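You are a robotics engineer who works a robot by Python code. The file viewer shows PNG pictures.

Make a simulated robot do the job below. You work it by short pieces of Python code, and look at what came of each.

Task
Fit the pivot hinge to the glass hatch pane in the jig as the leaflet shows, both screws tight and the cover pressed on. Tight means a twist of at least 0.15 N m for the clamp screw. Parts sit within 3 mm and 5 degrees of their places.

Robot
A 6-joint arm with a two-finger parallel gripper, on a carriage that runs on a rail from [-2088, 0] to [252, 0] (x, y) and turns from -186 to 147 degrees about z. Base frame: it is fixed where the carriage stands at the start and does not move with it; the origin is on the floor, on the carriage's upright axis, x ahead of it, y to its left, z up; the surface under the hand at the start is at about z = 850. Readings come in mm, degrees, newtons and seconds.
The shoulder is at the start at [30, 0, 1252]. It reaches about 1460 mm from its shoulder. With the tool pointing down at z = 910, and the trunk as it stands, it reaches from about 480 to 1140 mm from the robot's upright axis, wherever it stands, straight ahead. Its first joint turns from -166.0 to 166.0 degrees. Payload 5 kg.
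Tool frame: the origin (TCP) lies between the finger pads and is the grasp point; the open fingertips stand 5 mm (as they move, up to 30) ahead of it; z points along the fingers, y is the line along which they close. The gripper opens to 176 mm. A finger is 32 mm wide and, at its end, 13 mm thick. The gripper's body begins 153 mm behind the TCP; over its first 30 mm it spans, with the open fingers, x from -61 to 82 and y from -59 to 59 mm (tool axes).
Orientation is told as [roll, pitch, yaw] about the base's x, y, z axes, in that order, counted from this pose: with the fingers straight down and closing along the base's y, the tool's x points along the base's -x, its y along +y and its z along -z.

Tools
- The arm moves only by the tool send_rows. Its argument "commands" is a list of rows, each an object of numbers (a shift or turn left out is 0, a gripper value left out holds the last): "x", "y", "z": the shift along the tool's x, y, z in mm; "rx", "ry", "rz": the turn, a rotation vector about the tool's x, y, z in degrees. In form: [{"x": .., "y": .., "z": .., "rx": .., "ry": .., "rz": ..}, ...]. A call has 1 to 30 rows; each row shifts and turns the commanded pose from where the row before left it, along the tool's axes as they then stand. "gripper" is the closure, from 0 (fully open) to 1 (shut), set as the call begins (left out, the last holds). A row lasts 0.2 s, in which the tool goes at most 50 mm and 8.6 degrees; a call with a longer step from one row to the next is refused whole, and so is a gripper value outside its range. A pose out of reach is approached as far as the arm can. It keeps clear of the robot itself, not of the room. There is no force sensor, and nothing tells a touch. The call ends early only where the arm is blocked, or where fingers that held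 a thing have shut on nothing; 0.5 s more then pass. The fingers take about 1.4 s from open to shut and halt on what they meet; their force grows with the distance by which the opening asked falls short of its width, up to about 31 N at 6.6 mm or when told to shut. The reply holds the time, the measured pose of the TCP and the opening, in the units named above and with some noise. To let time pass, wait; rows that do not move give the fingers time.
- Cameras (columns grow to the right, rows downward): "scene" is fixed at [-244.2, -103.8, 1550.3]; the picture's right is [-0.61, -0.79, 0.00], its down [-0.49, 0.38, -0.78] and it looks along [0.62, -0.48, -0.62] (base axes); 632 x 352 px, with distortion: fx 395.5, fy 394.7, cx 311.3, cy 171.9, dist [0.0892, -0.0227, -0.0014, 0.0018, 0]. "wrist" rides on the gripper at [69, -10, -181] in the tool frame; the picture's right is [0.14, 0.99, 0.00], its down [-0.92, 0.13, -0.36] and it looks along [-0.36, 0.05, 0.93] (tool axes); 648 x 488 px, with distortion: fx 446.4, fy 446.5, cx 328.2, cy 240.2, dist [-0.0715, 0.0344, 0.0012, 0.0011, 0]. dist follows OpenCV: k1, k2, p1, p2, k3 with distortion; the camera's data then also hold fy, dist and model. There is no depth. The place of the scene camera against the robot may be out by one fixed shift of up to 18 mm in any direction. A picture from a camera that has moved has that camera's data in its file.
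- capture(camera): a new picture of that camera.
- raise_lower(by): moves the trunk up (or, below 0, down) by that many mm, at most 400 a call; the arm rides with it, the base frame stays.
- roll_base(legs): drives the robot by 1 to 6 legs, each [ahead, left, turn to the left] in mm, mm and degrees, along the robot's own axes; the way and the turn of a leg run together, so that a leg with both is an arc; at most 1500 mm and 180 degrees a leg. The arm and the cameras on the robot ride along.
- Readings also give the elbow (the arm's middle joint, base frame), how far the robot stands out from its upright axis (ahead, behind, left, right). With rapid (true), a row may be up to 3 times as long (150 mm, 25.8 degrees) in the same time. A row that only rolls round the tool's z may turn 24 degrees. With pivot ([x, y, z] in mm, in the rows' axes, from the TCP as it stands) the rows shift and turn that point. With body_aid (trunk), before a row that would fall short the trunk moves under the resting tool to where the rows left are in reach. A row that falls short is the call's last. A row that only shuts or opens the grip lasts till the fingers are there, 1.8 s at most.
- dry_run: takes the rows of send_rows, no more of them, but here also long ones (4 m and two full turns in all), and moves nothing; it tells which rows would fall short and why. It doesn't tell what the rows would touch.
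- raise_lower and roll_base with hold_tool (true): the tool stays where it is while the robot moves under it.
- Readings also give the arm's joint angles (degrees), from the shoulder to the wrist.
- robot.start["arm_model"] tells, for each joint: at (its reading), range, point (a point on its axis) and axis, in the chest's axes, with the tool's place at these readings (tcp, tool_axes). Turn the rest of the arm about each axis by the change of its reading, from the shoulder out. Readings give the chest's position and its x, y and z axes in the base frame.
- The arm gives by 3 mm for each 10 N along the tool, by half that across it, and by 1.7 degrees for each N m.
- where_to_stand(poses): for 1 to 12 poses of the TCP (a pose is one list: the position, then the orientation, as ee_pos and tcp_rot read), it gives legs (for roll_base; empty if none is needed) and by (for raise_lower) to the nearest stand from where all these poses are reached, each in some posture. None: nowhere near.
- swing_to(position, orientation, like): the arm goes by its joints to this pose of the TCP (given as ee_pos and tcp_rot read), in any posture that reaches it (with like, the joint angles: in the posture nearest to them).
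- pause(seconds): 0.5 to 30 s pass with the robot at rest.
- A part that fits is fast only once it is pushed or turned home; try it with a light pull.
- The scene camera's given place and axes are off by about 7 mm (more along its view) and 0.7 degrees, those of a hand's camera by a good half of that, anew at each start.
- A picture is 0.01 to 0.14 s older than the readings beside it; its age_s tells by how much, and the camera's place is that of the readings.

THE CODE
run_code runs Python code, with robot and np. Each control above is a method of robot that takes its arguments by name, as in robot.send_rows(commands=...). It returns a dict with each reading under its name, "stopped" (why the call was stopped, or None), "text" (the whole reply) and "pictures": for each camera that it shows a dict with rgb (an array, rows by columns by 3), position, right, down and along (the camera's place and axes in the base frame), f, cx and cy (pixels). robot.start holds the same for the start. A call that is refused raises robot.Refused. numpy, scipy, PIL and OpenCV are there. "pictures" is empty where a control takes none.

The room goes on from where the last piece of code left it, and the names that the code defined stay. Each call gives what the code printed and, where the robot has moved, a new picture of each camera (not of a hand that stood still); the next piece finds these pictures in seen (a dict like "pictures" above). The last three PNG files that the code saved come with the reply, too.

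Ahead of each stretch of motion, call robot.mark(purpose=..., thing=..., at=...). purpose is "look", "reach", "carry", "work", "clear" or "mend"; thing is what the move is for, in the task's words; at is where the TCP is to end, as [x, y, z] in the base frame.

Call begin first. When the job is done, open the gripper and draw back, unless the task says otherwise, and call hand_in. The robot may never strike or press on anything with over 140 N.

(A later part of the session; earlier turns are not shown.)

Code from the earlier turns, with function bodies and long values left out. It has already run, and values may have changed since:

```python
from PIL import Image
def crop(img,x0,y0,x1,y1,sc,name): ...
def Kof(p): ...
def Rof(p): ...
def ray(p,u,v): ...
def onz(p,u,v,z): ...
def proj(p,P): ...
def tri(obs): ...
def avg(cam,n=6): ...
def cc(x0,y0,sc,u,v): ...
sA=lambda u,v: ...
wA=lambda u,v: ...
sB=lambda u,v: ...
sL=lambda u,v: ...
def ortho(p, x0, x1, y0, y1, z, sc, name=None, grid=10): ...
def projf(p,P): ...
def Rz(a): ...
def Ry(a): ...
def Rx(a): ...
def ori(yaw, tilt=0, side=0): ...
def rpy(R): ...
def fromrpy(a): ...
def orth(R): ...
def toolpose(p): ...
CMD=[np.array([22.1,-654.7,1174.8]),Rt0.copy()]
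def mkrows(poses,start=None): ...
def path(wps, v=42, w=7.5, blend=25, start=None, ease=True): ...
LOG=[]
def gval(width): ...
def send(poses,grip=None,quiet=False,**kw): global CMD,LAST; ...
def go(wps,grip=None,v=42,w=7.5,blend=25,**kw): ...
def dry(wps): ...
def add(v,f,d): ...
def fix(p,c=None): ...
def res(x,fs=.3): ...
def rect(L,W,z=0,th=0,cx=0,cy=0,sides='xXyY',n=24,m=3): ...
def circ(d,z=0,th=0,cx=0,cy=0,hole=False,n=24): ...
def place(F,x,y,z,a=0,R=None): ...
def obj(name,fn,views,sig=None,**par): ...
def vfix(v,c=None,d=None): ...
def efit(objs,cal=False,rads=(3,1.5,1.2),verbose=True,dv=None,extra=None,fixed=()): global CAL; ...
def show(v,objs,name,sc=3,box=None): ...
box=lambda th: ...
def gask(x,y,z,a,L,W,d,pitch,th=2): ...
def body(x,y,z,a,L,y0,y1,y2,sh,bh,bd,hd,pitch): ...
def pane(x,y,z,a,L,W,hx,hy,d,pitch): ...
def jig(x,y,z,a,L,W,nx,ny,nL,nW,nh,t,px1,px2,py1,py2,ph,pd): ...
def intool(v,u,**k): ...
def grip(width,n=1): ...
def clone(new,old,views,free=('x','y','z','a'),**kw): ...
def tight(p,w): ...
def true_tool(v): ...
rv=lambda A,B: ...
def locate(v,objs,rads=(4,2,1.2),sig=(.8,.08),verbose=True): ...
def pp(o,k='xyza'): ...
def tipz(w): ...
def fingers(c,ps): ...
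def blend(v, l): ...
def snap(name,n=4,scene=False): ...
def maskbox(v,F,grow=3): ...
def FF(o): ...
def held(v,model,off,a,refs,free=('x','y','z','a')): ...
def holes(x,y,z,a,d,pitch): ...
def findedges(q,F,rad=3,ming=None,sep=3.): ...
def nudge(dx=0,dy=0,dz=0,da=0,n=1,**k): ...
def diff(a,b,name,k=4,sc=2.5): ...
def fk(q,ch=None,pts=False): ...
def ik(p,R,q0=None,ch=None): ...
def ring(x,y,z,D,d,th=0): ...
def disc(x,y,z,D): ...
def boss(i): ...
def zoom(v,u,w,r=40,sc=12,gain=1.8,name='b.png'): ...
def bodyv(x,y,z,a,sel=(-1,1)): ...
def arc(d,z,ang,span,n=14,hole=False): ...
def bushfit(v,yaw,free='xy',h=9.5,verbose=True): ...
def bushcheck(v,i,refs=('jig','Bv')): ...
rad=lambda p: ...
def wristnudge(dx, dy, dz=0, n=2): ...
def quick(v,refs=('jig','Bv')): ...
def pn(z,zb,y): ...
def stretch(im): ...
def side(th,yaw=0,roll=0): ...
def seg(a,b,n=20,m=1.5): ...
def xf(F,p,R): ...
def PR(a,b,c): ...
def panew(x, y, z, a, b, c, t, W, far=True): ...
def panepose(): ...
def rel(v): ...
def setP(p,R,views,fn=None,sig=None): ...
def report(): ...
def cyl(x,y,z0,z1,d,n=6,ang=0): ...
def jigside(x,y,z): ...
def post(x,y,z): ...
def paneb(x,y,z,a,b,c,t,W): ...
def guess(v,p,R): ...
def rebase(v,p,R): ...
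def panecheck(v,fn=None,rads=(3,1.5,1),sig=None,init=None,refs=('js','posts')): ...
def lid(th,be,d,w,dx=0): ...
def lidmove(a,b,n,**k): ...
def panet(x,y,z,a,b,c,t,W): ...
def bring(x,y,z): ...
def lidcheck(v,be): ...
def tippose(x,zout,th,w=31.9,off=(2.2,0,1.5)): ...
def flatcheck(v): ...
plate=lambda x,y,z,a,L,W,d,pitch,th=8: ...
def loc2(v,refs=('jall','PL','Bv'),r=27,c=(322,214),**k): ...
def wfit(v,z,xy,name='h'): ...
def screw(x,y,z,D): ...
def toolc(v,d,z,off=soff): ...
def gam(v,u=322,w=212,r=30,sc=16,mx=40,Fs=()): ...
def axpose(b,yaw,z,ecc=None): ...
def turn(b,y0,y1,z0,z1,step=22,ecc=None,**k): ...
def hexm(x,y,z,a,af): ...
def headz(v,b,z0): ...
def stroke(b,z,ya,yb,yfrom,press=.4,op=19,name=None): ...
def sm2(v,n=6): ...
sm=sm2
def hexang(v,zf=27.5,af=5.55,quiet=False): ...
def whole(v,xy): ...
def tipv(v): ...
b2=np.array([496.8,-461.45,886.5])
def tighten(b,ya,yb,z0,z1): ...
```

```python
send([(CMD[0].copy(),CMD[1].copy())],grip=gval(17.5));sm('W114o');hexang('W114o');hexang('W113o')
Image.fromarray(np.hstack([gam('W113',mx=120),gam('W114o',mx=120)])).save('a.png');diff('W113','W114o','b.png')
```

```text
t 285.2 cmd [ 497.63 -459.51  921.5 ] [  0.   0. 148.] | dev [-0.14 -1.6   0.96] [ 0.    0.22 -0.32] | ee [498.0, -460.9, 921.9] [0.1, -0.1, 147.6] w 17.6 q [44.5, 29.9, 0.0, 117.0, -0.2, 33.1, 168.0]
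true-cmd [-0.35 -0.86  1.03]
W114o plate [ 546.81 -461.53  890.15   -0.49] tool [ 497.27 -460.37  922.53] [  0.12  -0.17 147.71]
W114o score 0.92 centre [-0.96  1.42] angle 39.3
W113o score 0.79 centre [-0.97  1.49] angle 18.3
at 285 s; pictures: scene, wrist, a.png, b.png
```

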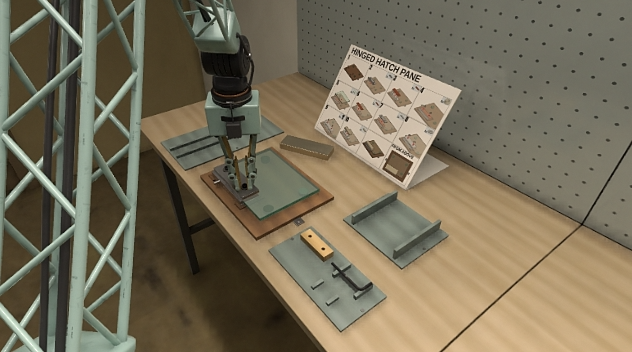

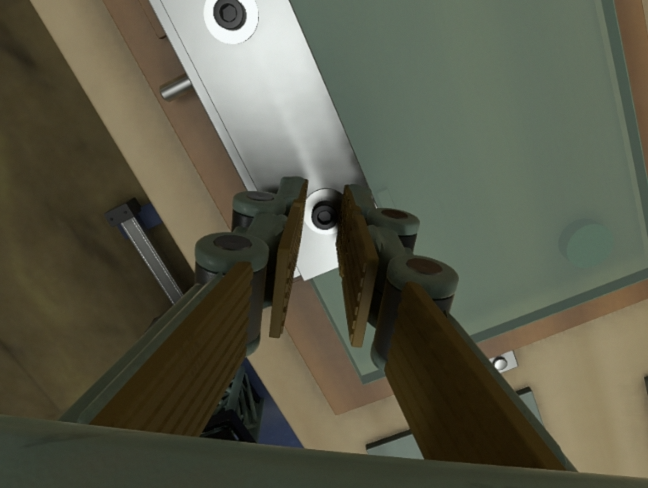

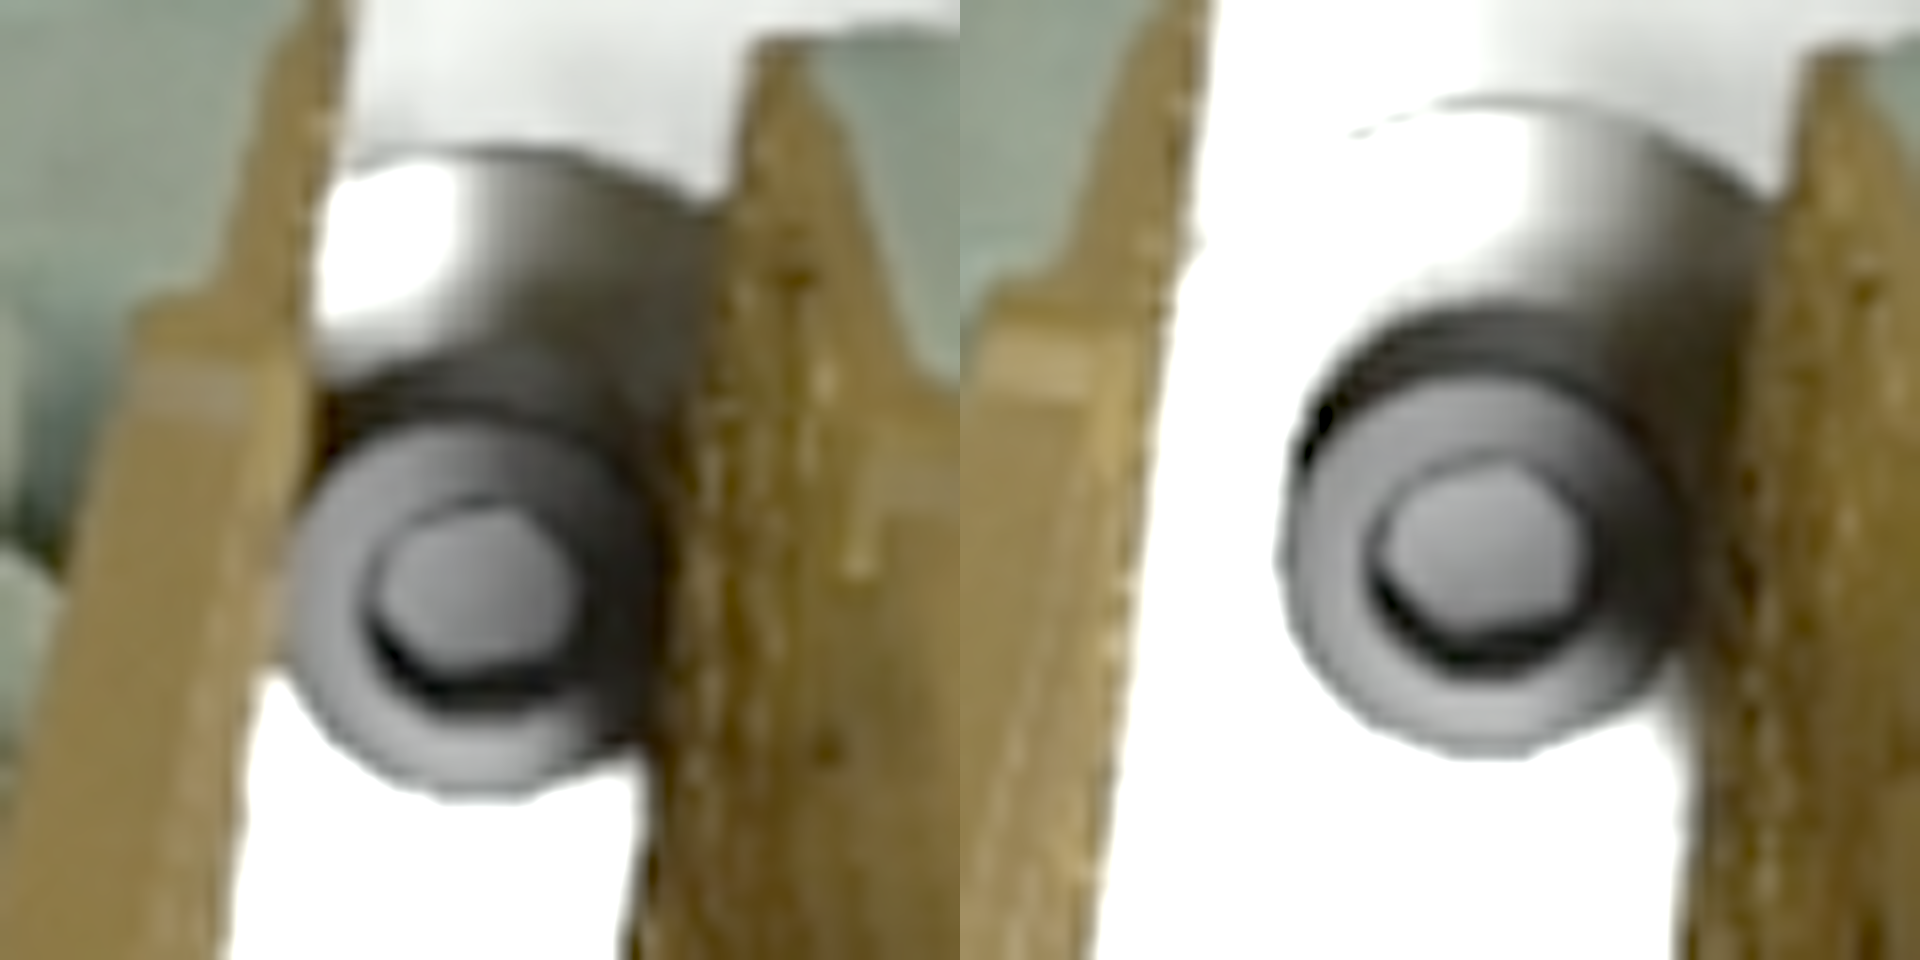

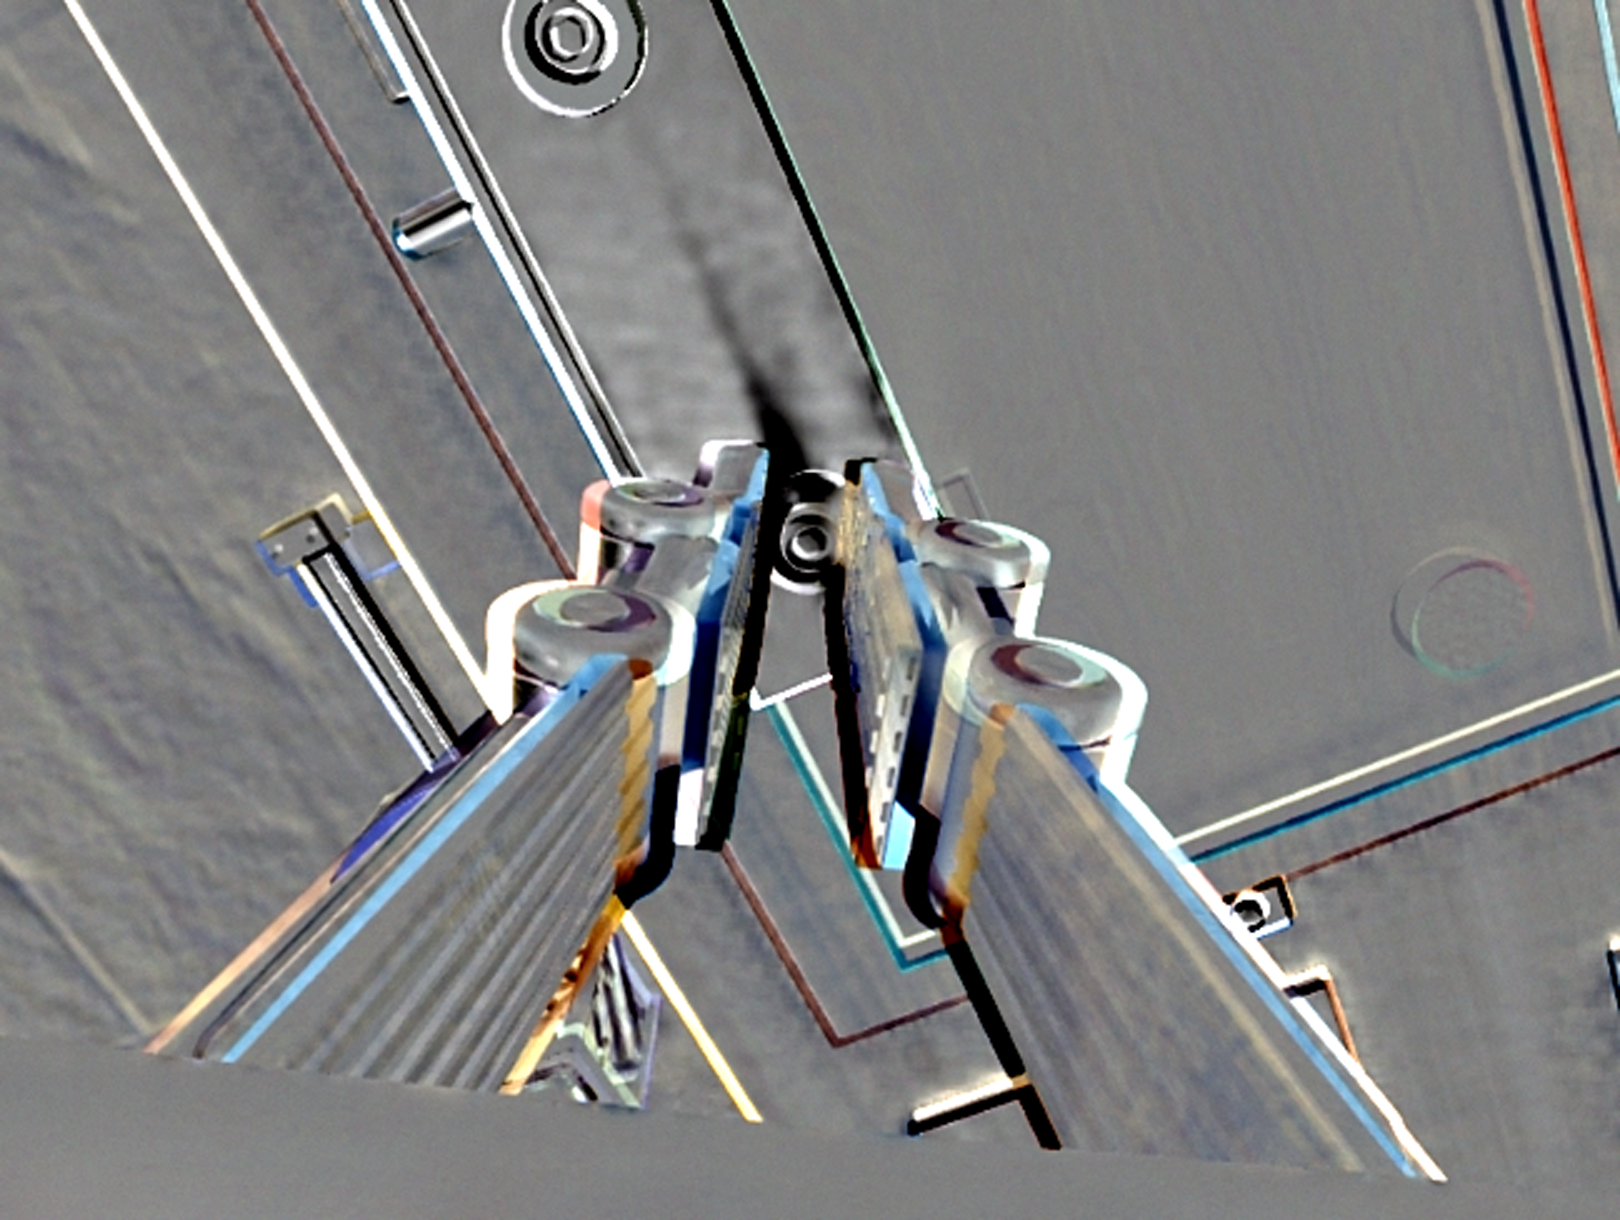

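```python
for L in LOG[-6:]: print(L[0],L[4],L[5],L[6],L[7])
b2c=b2+[-.55,-1.0,0]
send(turn(b2c,-212,-182,CMD[0][2],921.6,20),quiet=True);sm('W115p');hexang('W115p')
r=grip(0);sm('W115g');hexang('W115g')
ys=-182-np.cumsum([2,4,6,6,4,3,2,1.2,.8,.6,.4,0,0])
send([axpose(b2c,y,921.6) for y in ys]);sm('W115');hexang('W115')
send([(CMD[0].copy(),CMD[1].copy())],grip=gval(18));sm('W116o');hexang('W116o')
Image.fromarray(np.hstack([gam('W115g',mx=120),gam('W115',mx=120)])).save('a.png')
```

```text
[ 497.63 -459.51  921.44] [497.3, -460.9, 921.4] [0.2, 0.1, 147.5] 12.7 [44.6, 29.8, 0.0, 117.3, -0.3, 32.7, 168.1]
[ 497.63 -459.51  921.44] [496.5, -460.9, 922.2] [0.0, 0.1, 147.9] 18.1 [44.5, 29.8, 0.0, 117.3, -0.2, 32.7, 167.8]
[ 496.74 -460.08  922.1 ] [497.3, -461.4, 921.9] [-0.3, -0.2, 58.0] 18.1 [44.7, 29.7, 0.0, 117.4, 0.3, 32.6, -102.9]
[ 496.74 -460.08  922.1 ] [497.4, -461.4, 921.8] [-0.4, 0.0, 57.9] 13.0 [44.7, 29.7, 0.0, 117.4, 0.3, 32.5, -102.9]
[ 497.63 -459.51  921.5 ] [499.0, -462.6, 922.3] [0.1, 0.5, 147.8] 13.0 [44.6, 29.9, 0.0, 117.3, -0.1, 32.4, 167.6]
[ 497.63 -459.51  921.5 ] [498.0, -460.9, 921.9] [0.1, -0.1, 147.6] 17.6 [44.5, 29.9, 0.0, 117.0, -0.2, 33.1, 168.0]
true-cmd [-1.35 -0.76  1.  ]
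W115p plate [ 546.79 -461.43  890.15   -0.24] tool [ 495.71 -460.89  922.6 ] [  0.23  -0.07 178.1 ]
W115p score 0.46 centre [-0.15  0.46] angle 5.2
t 286.8 cmd [ 497.06 -460.12  921.6 ] [  0.   0. 178.] | dev [-1.69 -0.7   0.86] [-0.24  0.1  -0.  ] | ee [495.7, -460.7, 921.8] [0.2, 0.0, 178.2] w 12.7 q [44.6, 29.8, 0.0, 117.2, -0.2, 32.9, 137.5]
true-cmd [-1.38 -1.12  0.76]
W115g plate [ 546.77 -461.42  890.15   -0.24] tool [ 495.68 -461.25  922.36] [  0.22  -0.07 178.07]
W115g score 0.55 centre [-0.17  0.09] angle 4.9
t 289.5 cmd [ 497.08 -460.51  921.6 ] [  0.   0. 148.] | dev [-2.13 -1.18  0.51] [-0.09 -0.04  0.02] | ee [496.2, -460.8, 922.3] [0.0, 0.1, 148.1] w 12.2 q [44.7, 29.8, 0.0, 117.2, 0.0, 32.9, 167.4]
true-cmd [-0.81 -0.77  1.26]
W115 plate [ 546.81 -461.6   890.15   -0.35] tool [ 496.27 -461.28  922.86] [  0.08   0.08 147.98]
W115 score 0.86 centre [-0.58  0.  ] angle 41.4
t 290.3 cmd [ 497.08 -460.51  921.6 ] [  0.   0. 148.] | dev [-2.16 -1.08  0.52] [-0.1  -0.03  0.02] | ee [496.1, -460.7, 922.2] [0.0, 0.1, 148.1] w 18.0 q [44.7, 29.8, 0.0, 117.2, 0.0, 32.9, 167.4]
true-cmd [-0.84 -0.68  1.17]
W116o plate [ 546.81 -461.52  890.15   -0.44] tool [ 496.24 -461.19  922.77] [  0.09   0.07 147.98]
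W116o score 0.88 centre [-0.61  0.14] angle 39.5
at 290 s; pictures: scene, wrist, a.png
```

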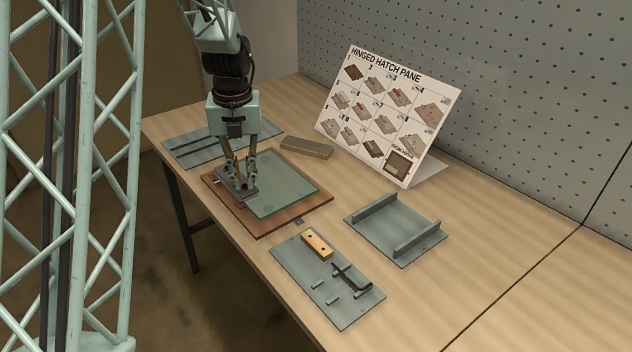

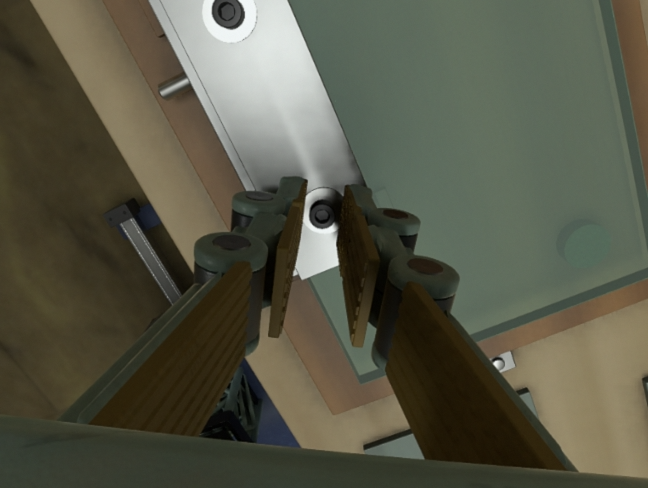

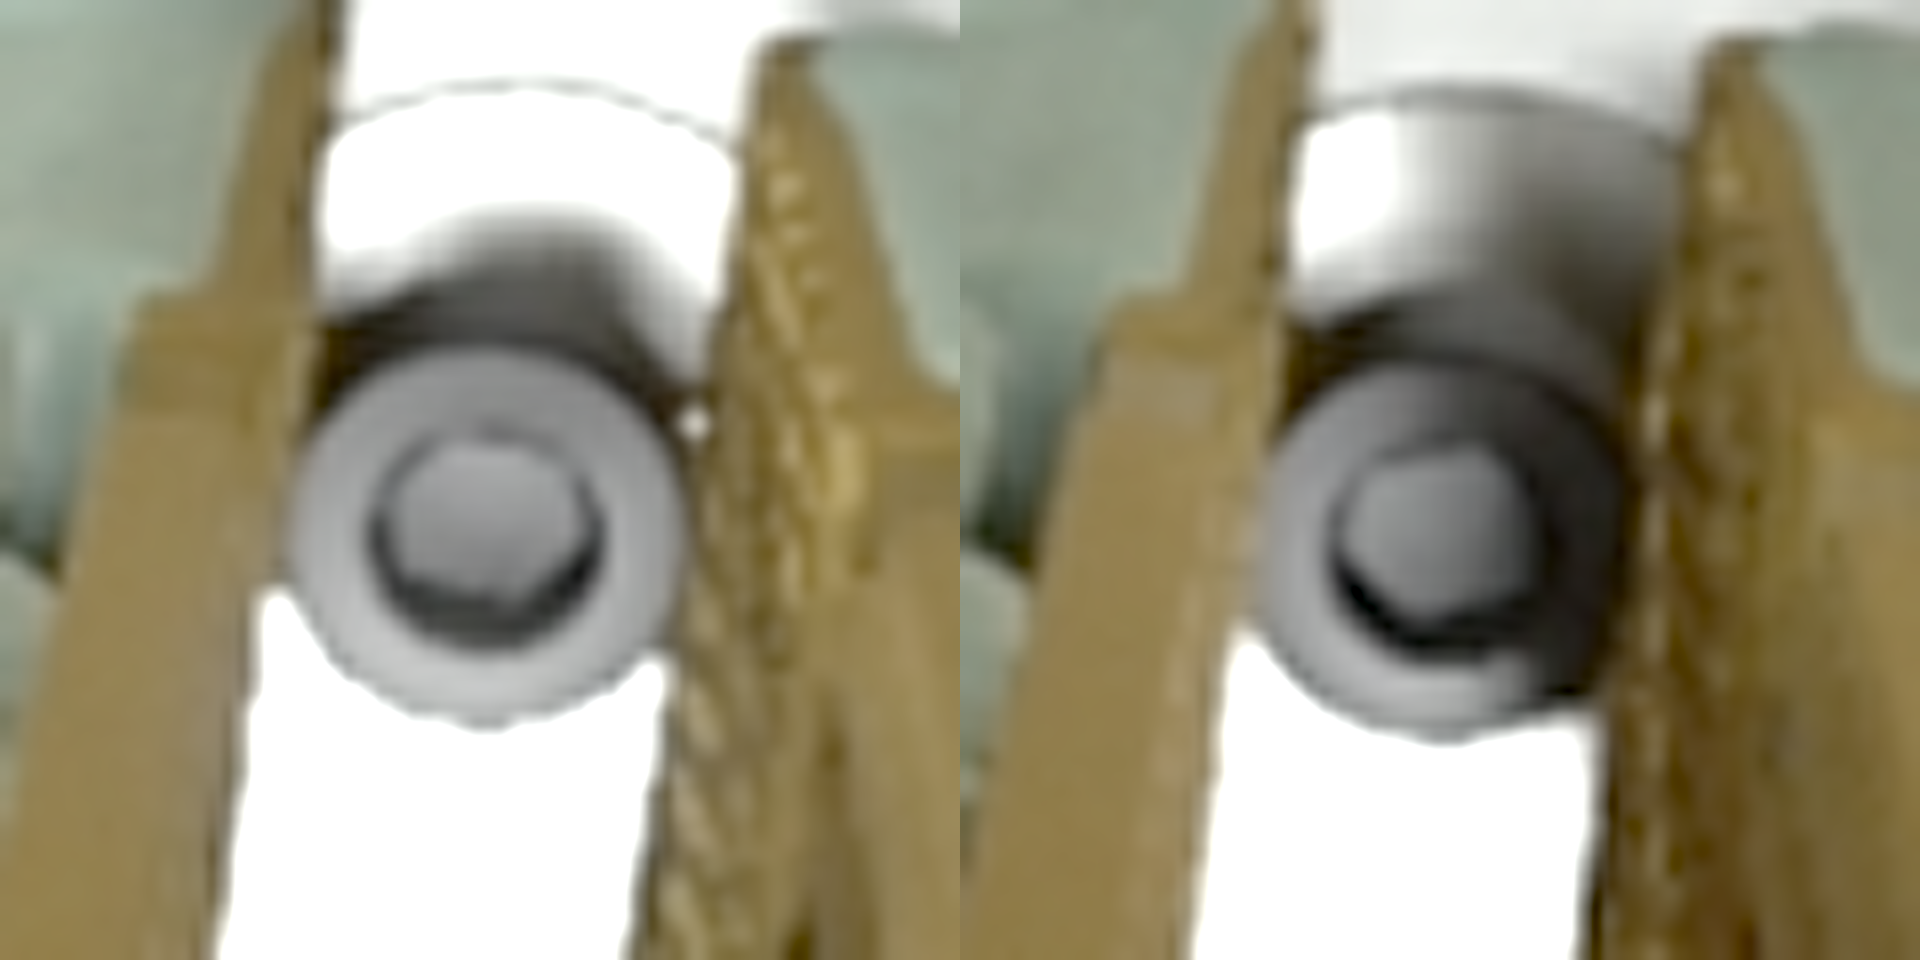

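```python
robot.mark(purpose='work',thing='second screw',at=[496.8,-461.5,924])
nudge(.2,-.1,2.0,n=1,quiet=True)
r=grip(0);sm('W117');hexang('W117')
nudge(0,0,-5.5,n=3);sm('W118');hexang('W118')
if true_tool('W117')[0][2]-true_tool('W118')[0][2]<1.5:
    nudge(0,0,-5.0,n=3);sm('W119');hexang('W119')
    diff('W117','W119','b.png')
```

```text
t 291.6 cmd [ 497.28 -460.61  923.6 ] [  0.   0. 148.] | dev [-0.18 -1.01 -0.09] [-0.13 -0.03 -0.13] | ee [497.2, -461.7, 923.8] [0.0, 0.1, 148.0] w 12.5 q [44.7, 29.7, 0.0, 117.2, 0.0, 33.0, 167.4]
true-cmd [-0.84 -0.72  0.45]
W117 plate [ 546.82 -461.39  890.15   -0.65] tool [ 496.44 -461.32  924.05] [  0.08   0.1  147.92]
W117 score 0.95 centre [-0.26 -0.01] angle 39.2
t 292.4 cmd [ 497.28 -460.61  918.1 ] [  0.   0. 148.] | dev [-0.2  -1.04  5.37] [-0.15 -0.05 -0.17] | ee [497.2, -461.7, 923.7] [0.1, 0.2, 148.0] w 12.5 q [44.7, 29.8, 0.0, 117.2, 0.0, 32.9, 167.5]
true-cmd [-0.82 -0.64  5.88]
W118 plate [ 546.87 -461.34  890.15   -0.66] tool [ 496.46 -461.25  923.98] [  0.12   0.13 147.89]
W118 score 0.93 centre [-0.24 -0.03] angle 39.1
t 293.2 cmd [ 497.28 -460.61  913.1 ] [  0.   0. 148.] | dev [-1.45 -0.63 11.66] [-0.24 -0.12 -0.25] | ee [497.2, -461.7, 923.7] [0.1, 0.2, 147.8] w 12.5 q [44.6, 29.8, 0.0, 117.2, 0.0, 32.8, 167.6]
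true-cmd [-0.85 -0.62 10.86]
W119 plate [ 546.92 -461.54  890.15   -0.41] tool [ 496.43 -461.23  923.96] [  0.14   0.22 147.76]
W119 score 0.83 centre [-0.28 -0.07] angle 42.3
at 293 s; pictures: scene, wrist, b.png
```

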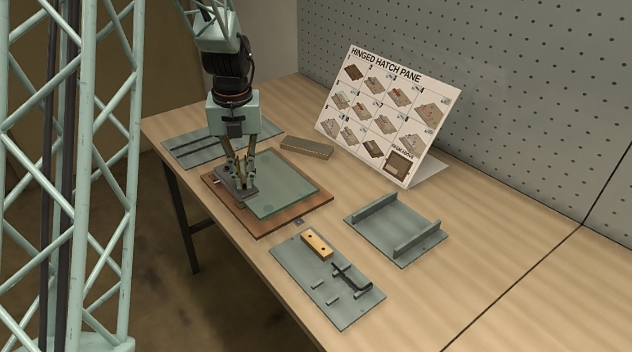

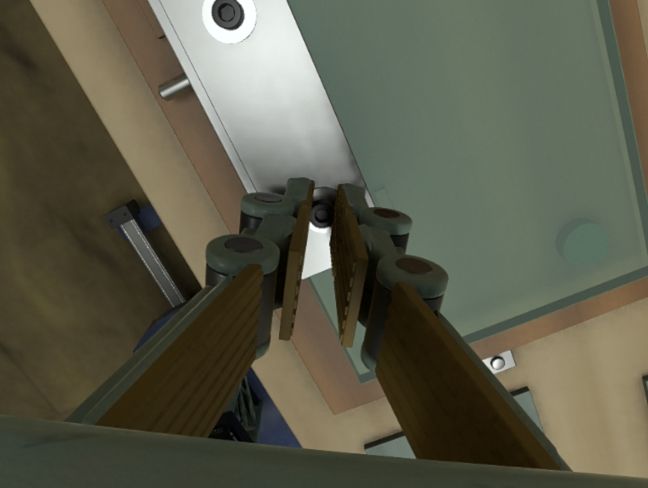

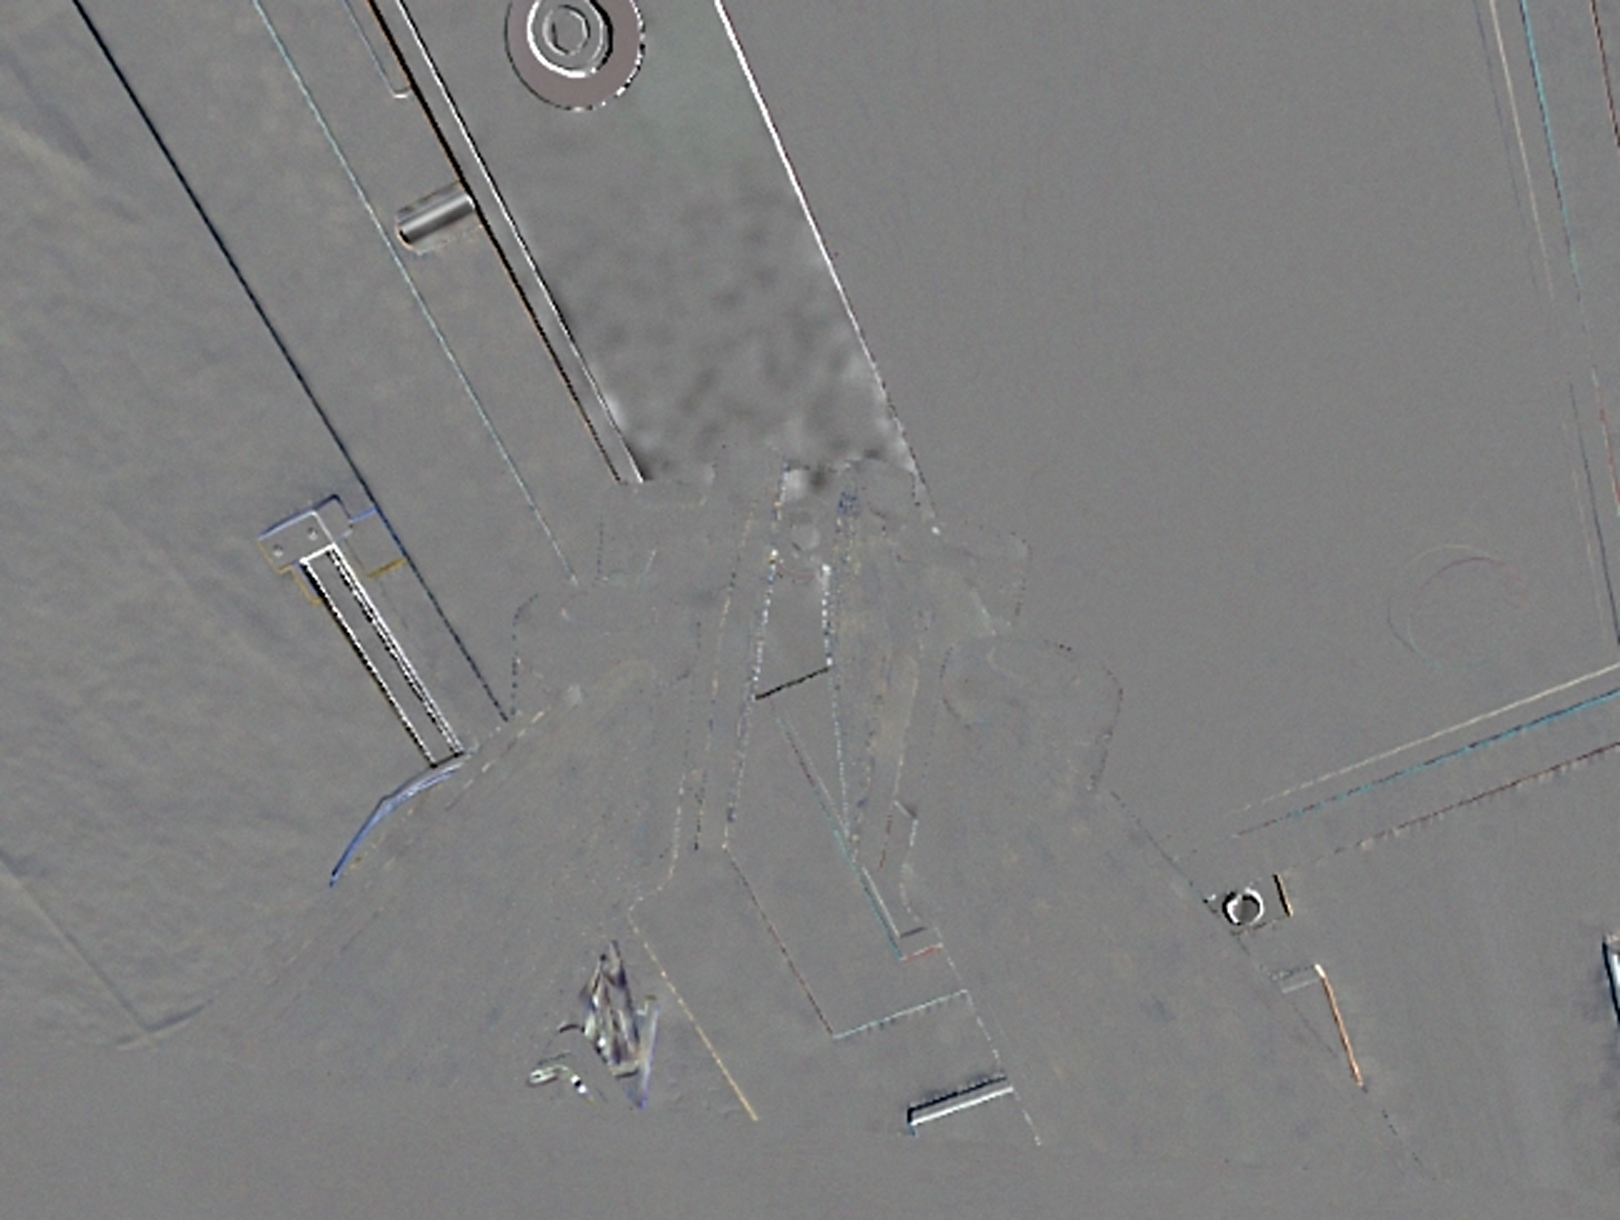

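```python
nudge(0,0,10.4,n=3,quiet=True)
send([(CMD[0].copy(),CMD[1].copy())],grip=gval(18),quiet=True)
b2c=b2+[.1,-1.0,0]
send(turn(b2c,-212,-161,CMD[0][2],923.3,20),quiet=True);sm('W120p')
r=grip(0);sm('W120g');hexang('W120g')
ys=-161-np.cumsum([2,3,4,4,3,2,1.2,.8,.6,.4,0,0])
send([axpose(b2c,y,923.3) for y in ys]);sm('W120');hexang('W120')
Image.fromarray(np.hstack([gam('W120g',mx=120),gam('W120',mx=120)])).save('a.png')
```

```text
true-cmd [-0.32 -1.27  1.07]
W120p plate [ 546.99 -461.42  890.15   -0.5 ] tool [ 497.26 -461.15  924.37] [   0.16    0.13 -160.7 ]
t 297.0 cmd [ 497.58 -459.89  923.3 ] [   0.    0. -161.] | dev [-0.78 -2.5  -0.63] [-0.18 -0.13 -0.28] | ee [497.2, -460.7, 924.2] [0.2, 0.3, -161.3] w 11.6 q [44.6, 29.7, 0.0, 117.3, 0.1, 32.8, 116.6]
true-cmd [-0.37 -1.31  0.99]
W120g plate [ 546.95 -461.35  890.15   -0.46] tool [ 497.21 -461.2   924.29] [   0.23    0.13 -161.28]
W120g score 1.0 centre [-1.07 -0.01] angle 34.1
t 299.5 cmd [ 497.71 -460.12  923.3 ] [  0.   0. 178.] | dev [-1.41 -2.1   1.01] [-0.04 -0.    0.11] | ee [497.0, -461.1, 924.4] [0.0, 0.1, 178.1] w 12.8 q [44.6, 29.7, 0.0, 117.1, 0.0, 33.1, 137.2]
true-cmd [-0.69 -1.34  1.33]
W120 plate [ 546.88 -461.53  890.15   -0.43] tool [ 497.02 -461.46  924.63] [  0.04   0.03 178.11]
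W120 score 0.56 centre [-0.65  0.04] angle 4.8
at 300 s; pictures: scene, wrist, a.png
```

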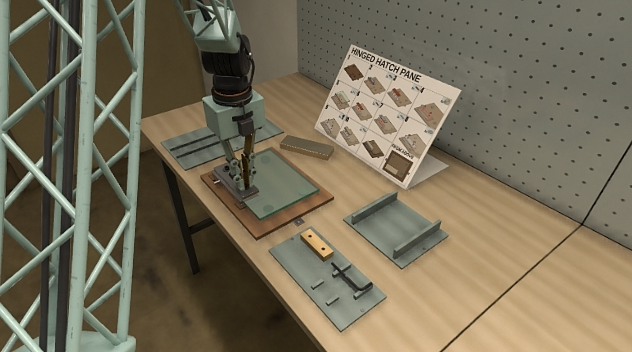

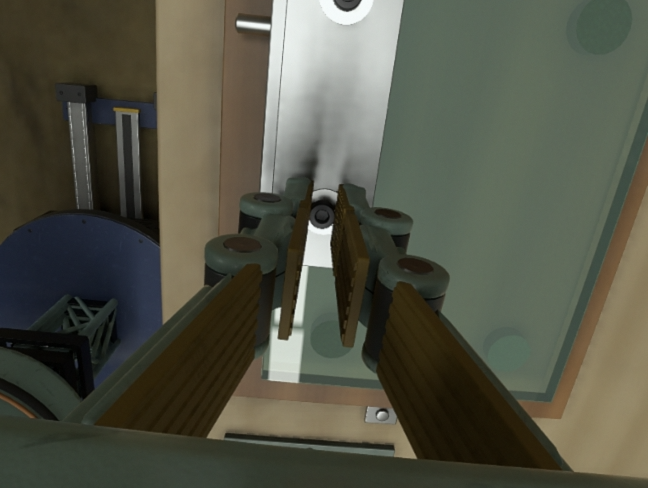

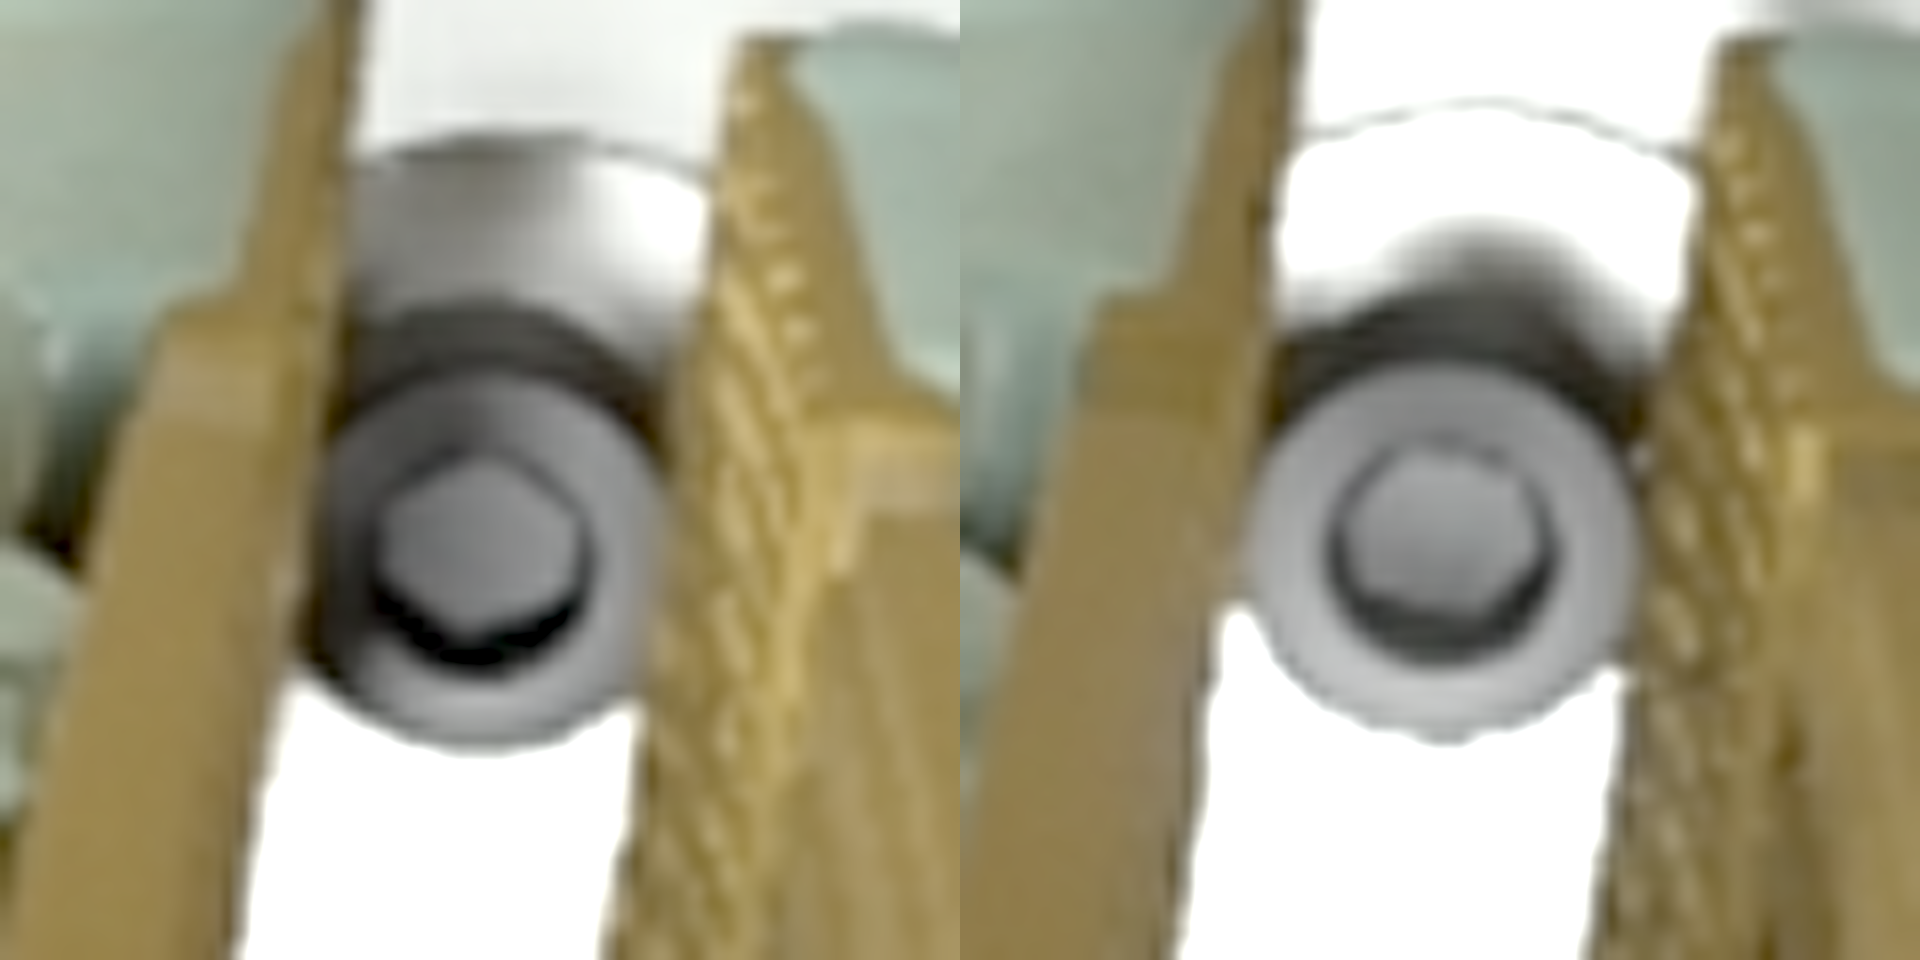

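```python
send([(CMD[0].copy(),CMD[1].copy())],grip=gval(21));sm('W121o');hexang('W121o')
robot.mark(purpose='reach',thing='first screw',at=[596.7,-462.3,924])
b1c=np.array([596.8,-463.1,0])
pe,Re=axpose(b1c,-141,923.3)
go([(CMD[0]+[0,0,13],ori(-182)),(CMD[0]+[14,0,20],ori(-176)),(pe+[-12,0,20],ori(-146)),(pe+[0,0,14],Re),(pe,Re)],blend=6,v=30,w=8)
sm('W122p');hexang('W122p')
Image.fromarray(gam('W122p',mx=120)).save('a.png')
```

```text
t 300.3 cmd [ 497.71 -460.12  923.3 ] [  0.   0. 178.] | dev [-2.24 -0.37  1.88] [-0.13  0.04  0.16] | ee [496.8, -460.3, 924.4] [0.0, 0.1, 178.1] w 20.8 q [44.6, 29.7, 0.0, 117.2, 0.1, 33.0, 137.2]
true-cmd [-0.95 -0.44  1.04]
W121o plate [ 546.94 -461.42  890.15   -0.37] tool [ 496.76 -460.57  924.34] [  0.1    0.04 178.13]
W121o score 0.46 centre [-0.44  0.84] angle 5.5
t 302.4 cmd [ 597.29 -460.37  923.3 ] [   0.    0. -141.] | dev [-0.59 -0.21  0.88] [ 0.1  -0.04  0.08] | ee [598.1, -459.8, 925.1] [0.0, 0.0, -141.0] w 20.8 q [39.1, 34.2, 0.0, 107.2, 0.3, 38.6, 101.6]
true-cmd [0.16 0.55 1.6 ]
W122p plate [ 547.22 -460.88  890.15   -0.22] tool [ 597.45 -459.81  924.9 ] [  -0.04    0.07 -140.9 ]
W122p score 0.52 centre [-1.59  0.98] angle 33.4
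at 302 s; pictures: scene, wrist, a.png
```

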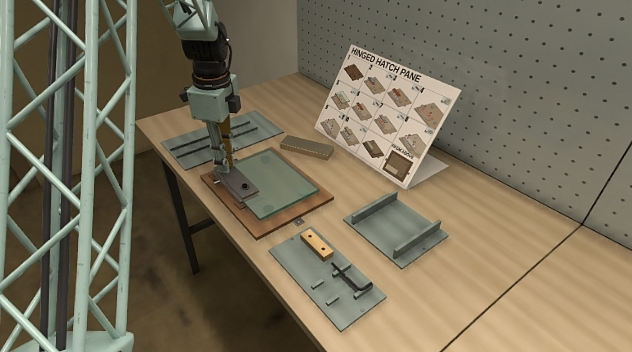

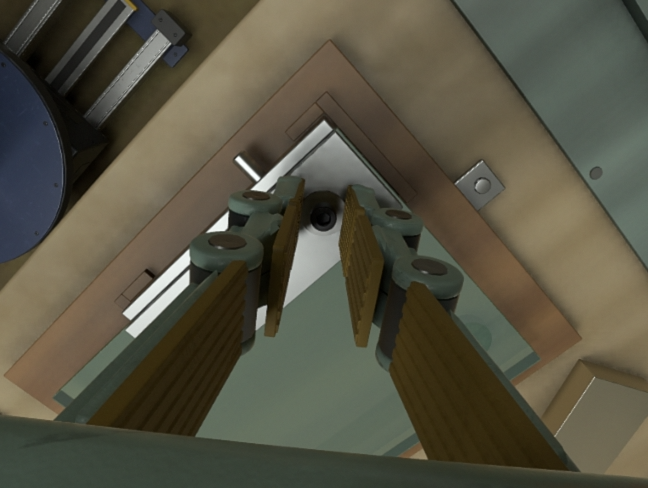

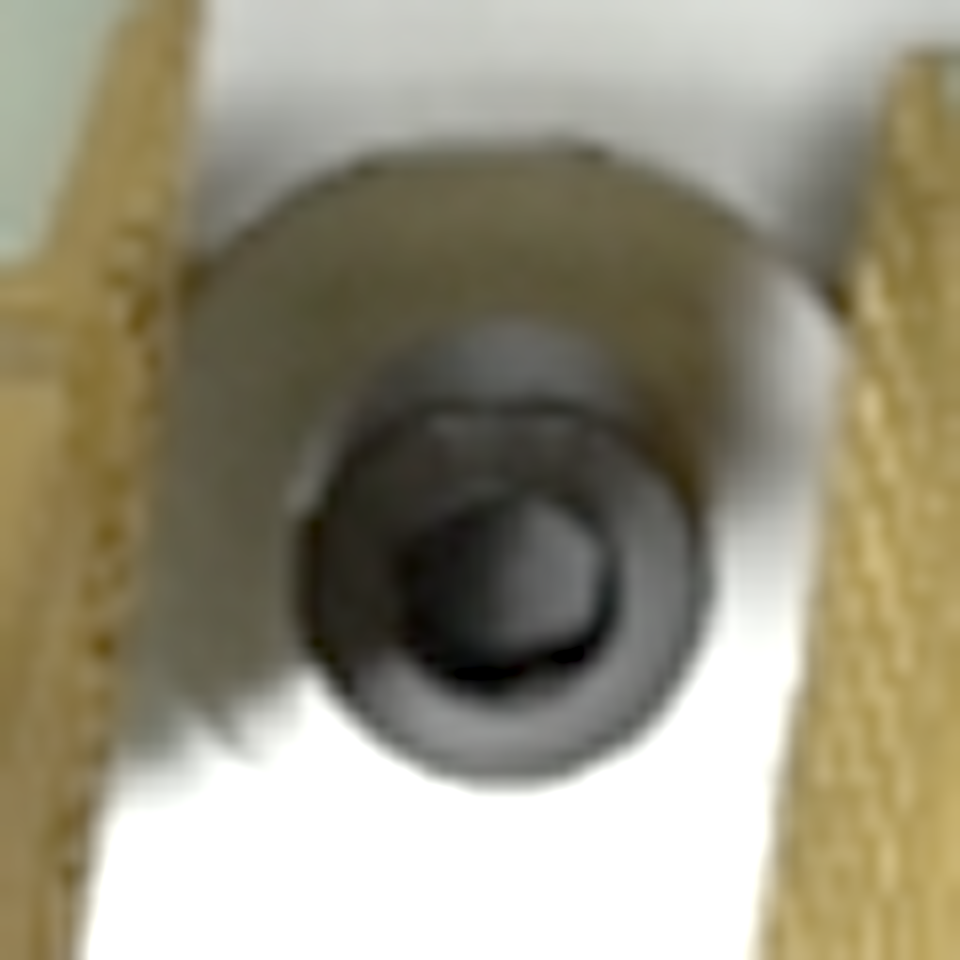

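```python
robot.mark(purpose='work',thing='first screw',at=[597,-461.5,924])
b1c=b1c+[-.25,-1.3,0]
send([axpose(b1c,-141,922.9)],quiet=True)
r=grip(0);sm('W122g');hexang('W122g')
ys=-141-np.cumsum([2,4,5,5,3,2,1.2,.8,.6,.4,0])
send([axpose(b1c,y,922.9) for y in ys]);sm('W122');hexang('W122')
Image.fromarray(np.hstack([gam('W122g',mx=120),gam('W122',mx=120)])).save('a.png')
```

```text
t 303.6 cmd [ 597.04 -461.67  922.9 ] [   0.    0. -141.] | dev [ 0.49 -1.21  1.02] [ 0.08 -0.14 -0.01] | ee [596.3, -461.5, 923.6] [0.0, 0.1, -141.1] w 11.5 q [39.3, 34.2, 0.0, 107.2, 0.4, 38.6, 101.4]
true-cmd [-0.04 -0.56  1.12]
W122g plate [ 547.3  -461.46  890.15   -0.4 ] tool [ 596.99 -462.22  924.02] [   0.02    0.14 -140.96]
W122g score 0.08 centre [-2.38  0.12] angle 14.5
t 305.9 cmd [ 597.26 -461.88  922.9 ] [   0.    0. -165.] | dev [-1.41 -0.87  1.74] [ 0.1  -0.1   0.34] | ee [596.1, -462.5, 925.1] [-0.1, 0.4, -164.6] w 12.7 q [39.3, 34.2, 0.0, 107.2, 0.4, 38.6, 125.0]
true-cmd [-1.28 -0.57  1.67]
W122 plate [ 546.78 -461.45  890.15   -0.43] tool [ 595.98 -462.44  924.57] [  -0.09    0.21 -164.63]
W122 score 1.11 centre [ 0.   -0.06] angle 10.6
at 306 s; pictures: scene, wrist, a.png
```

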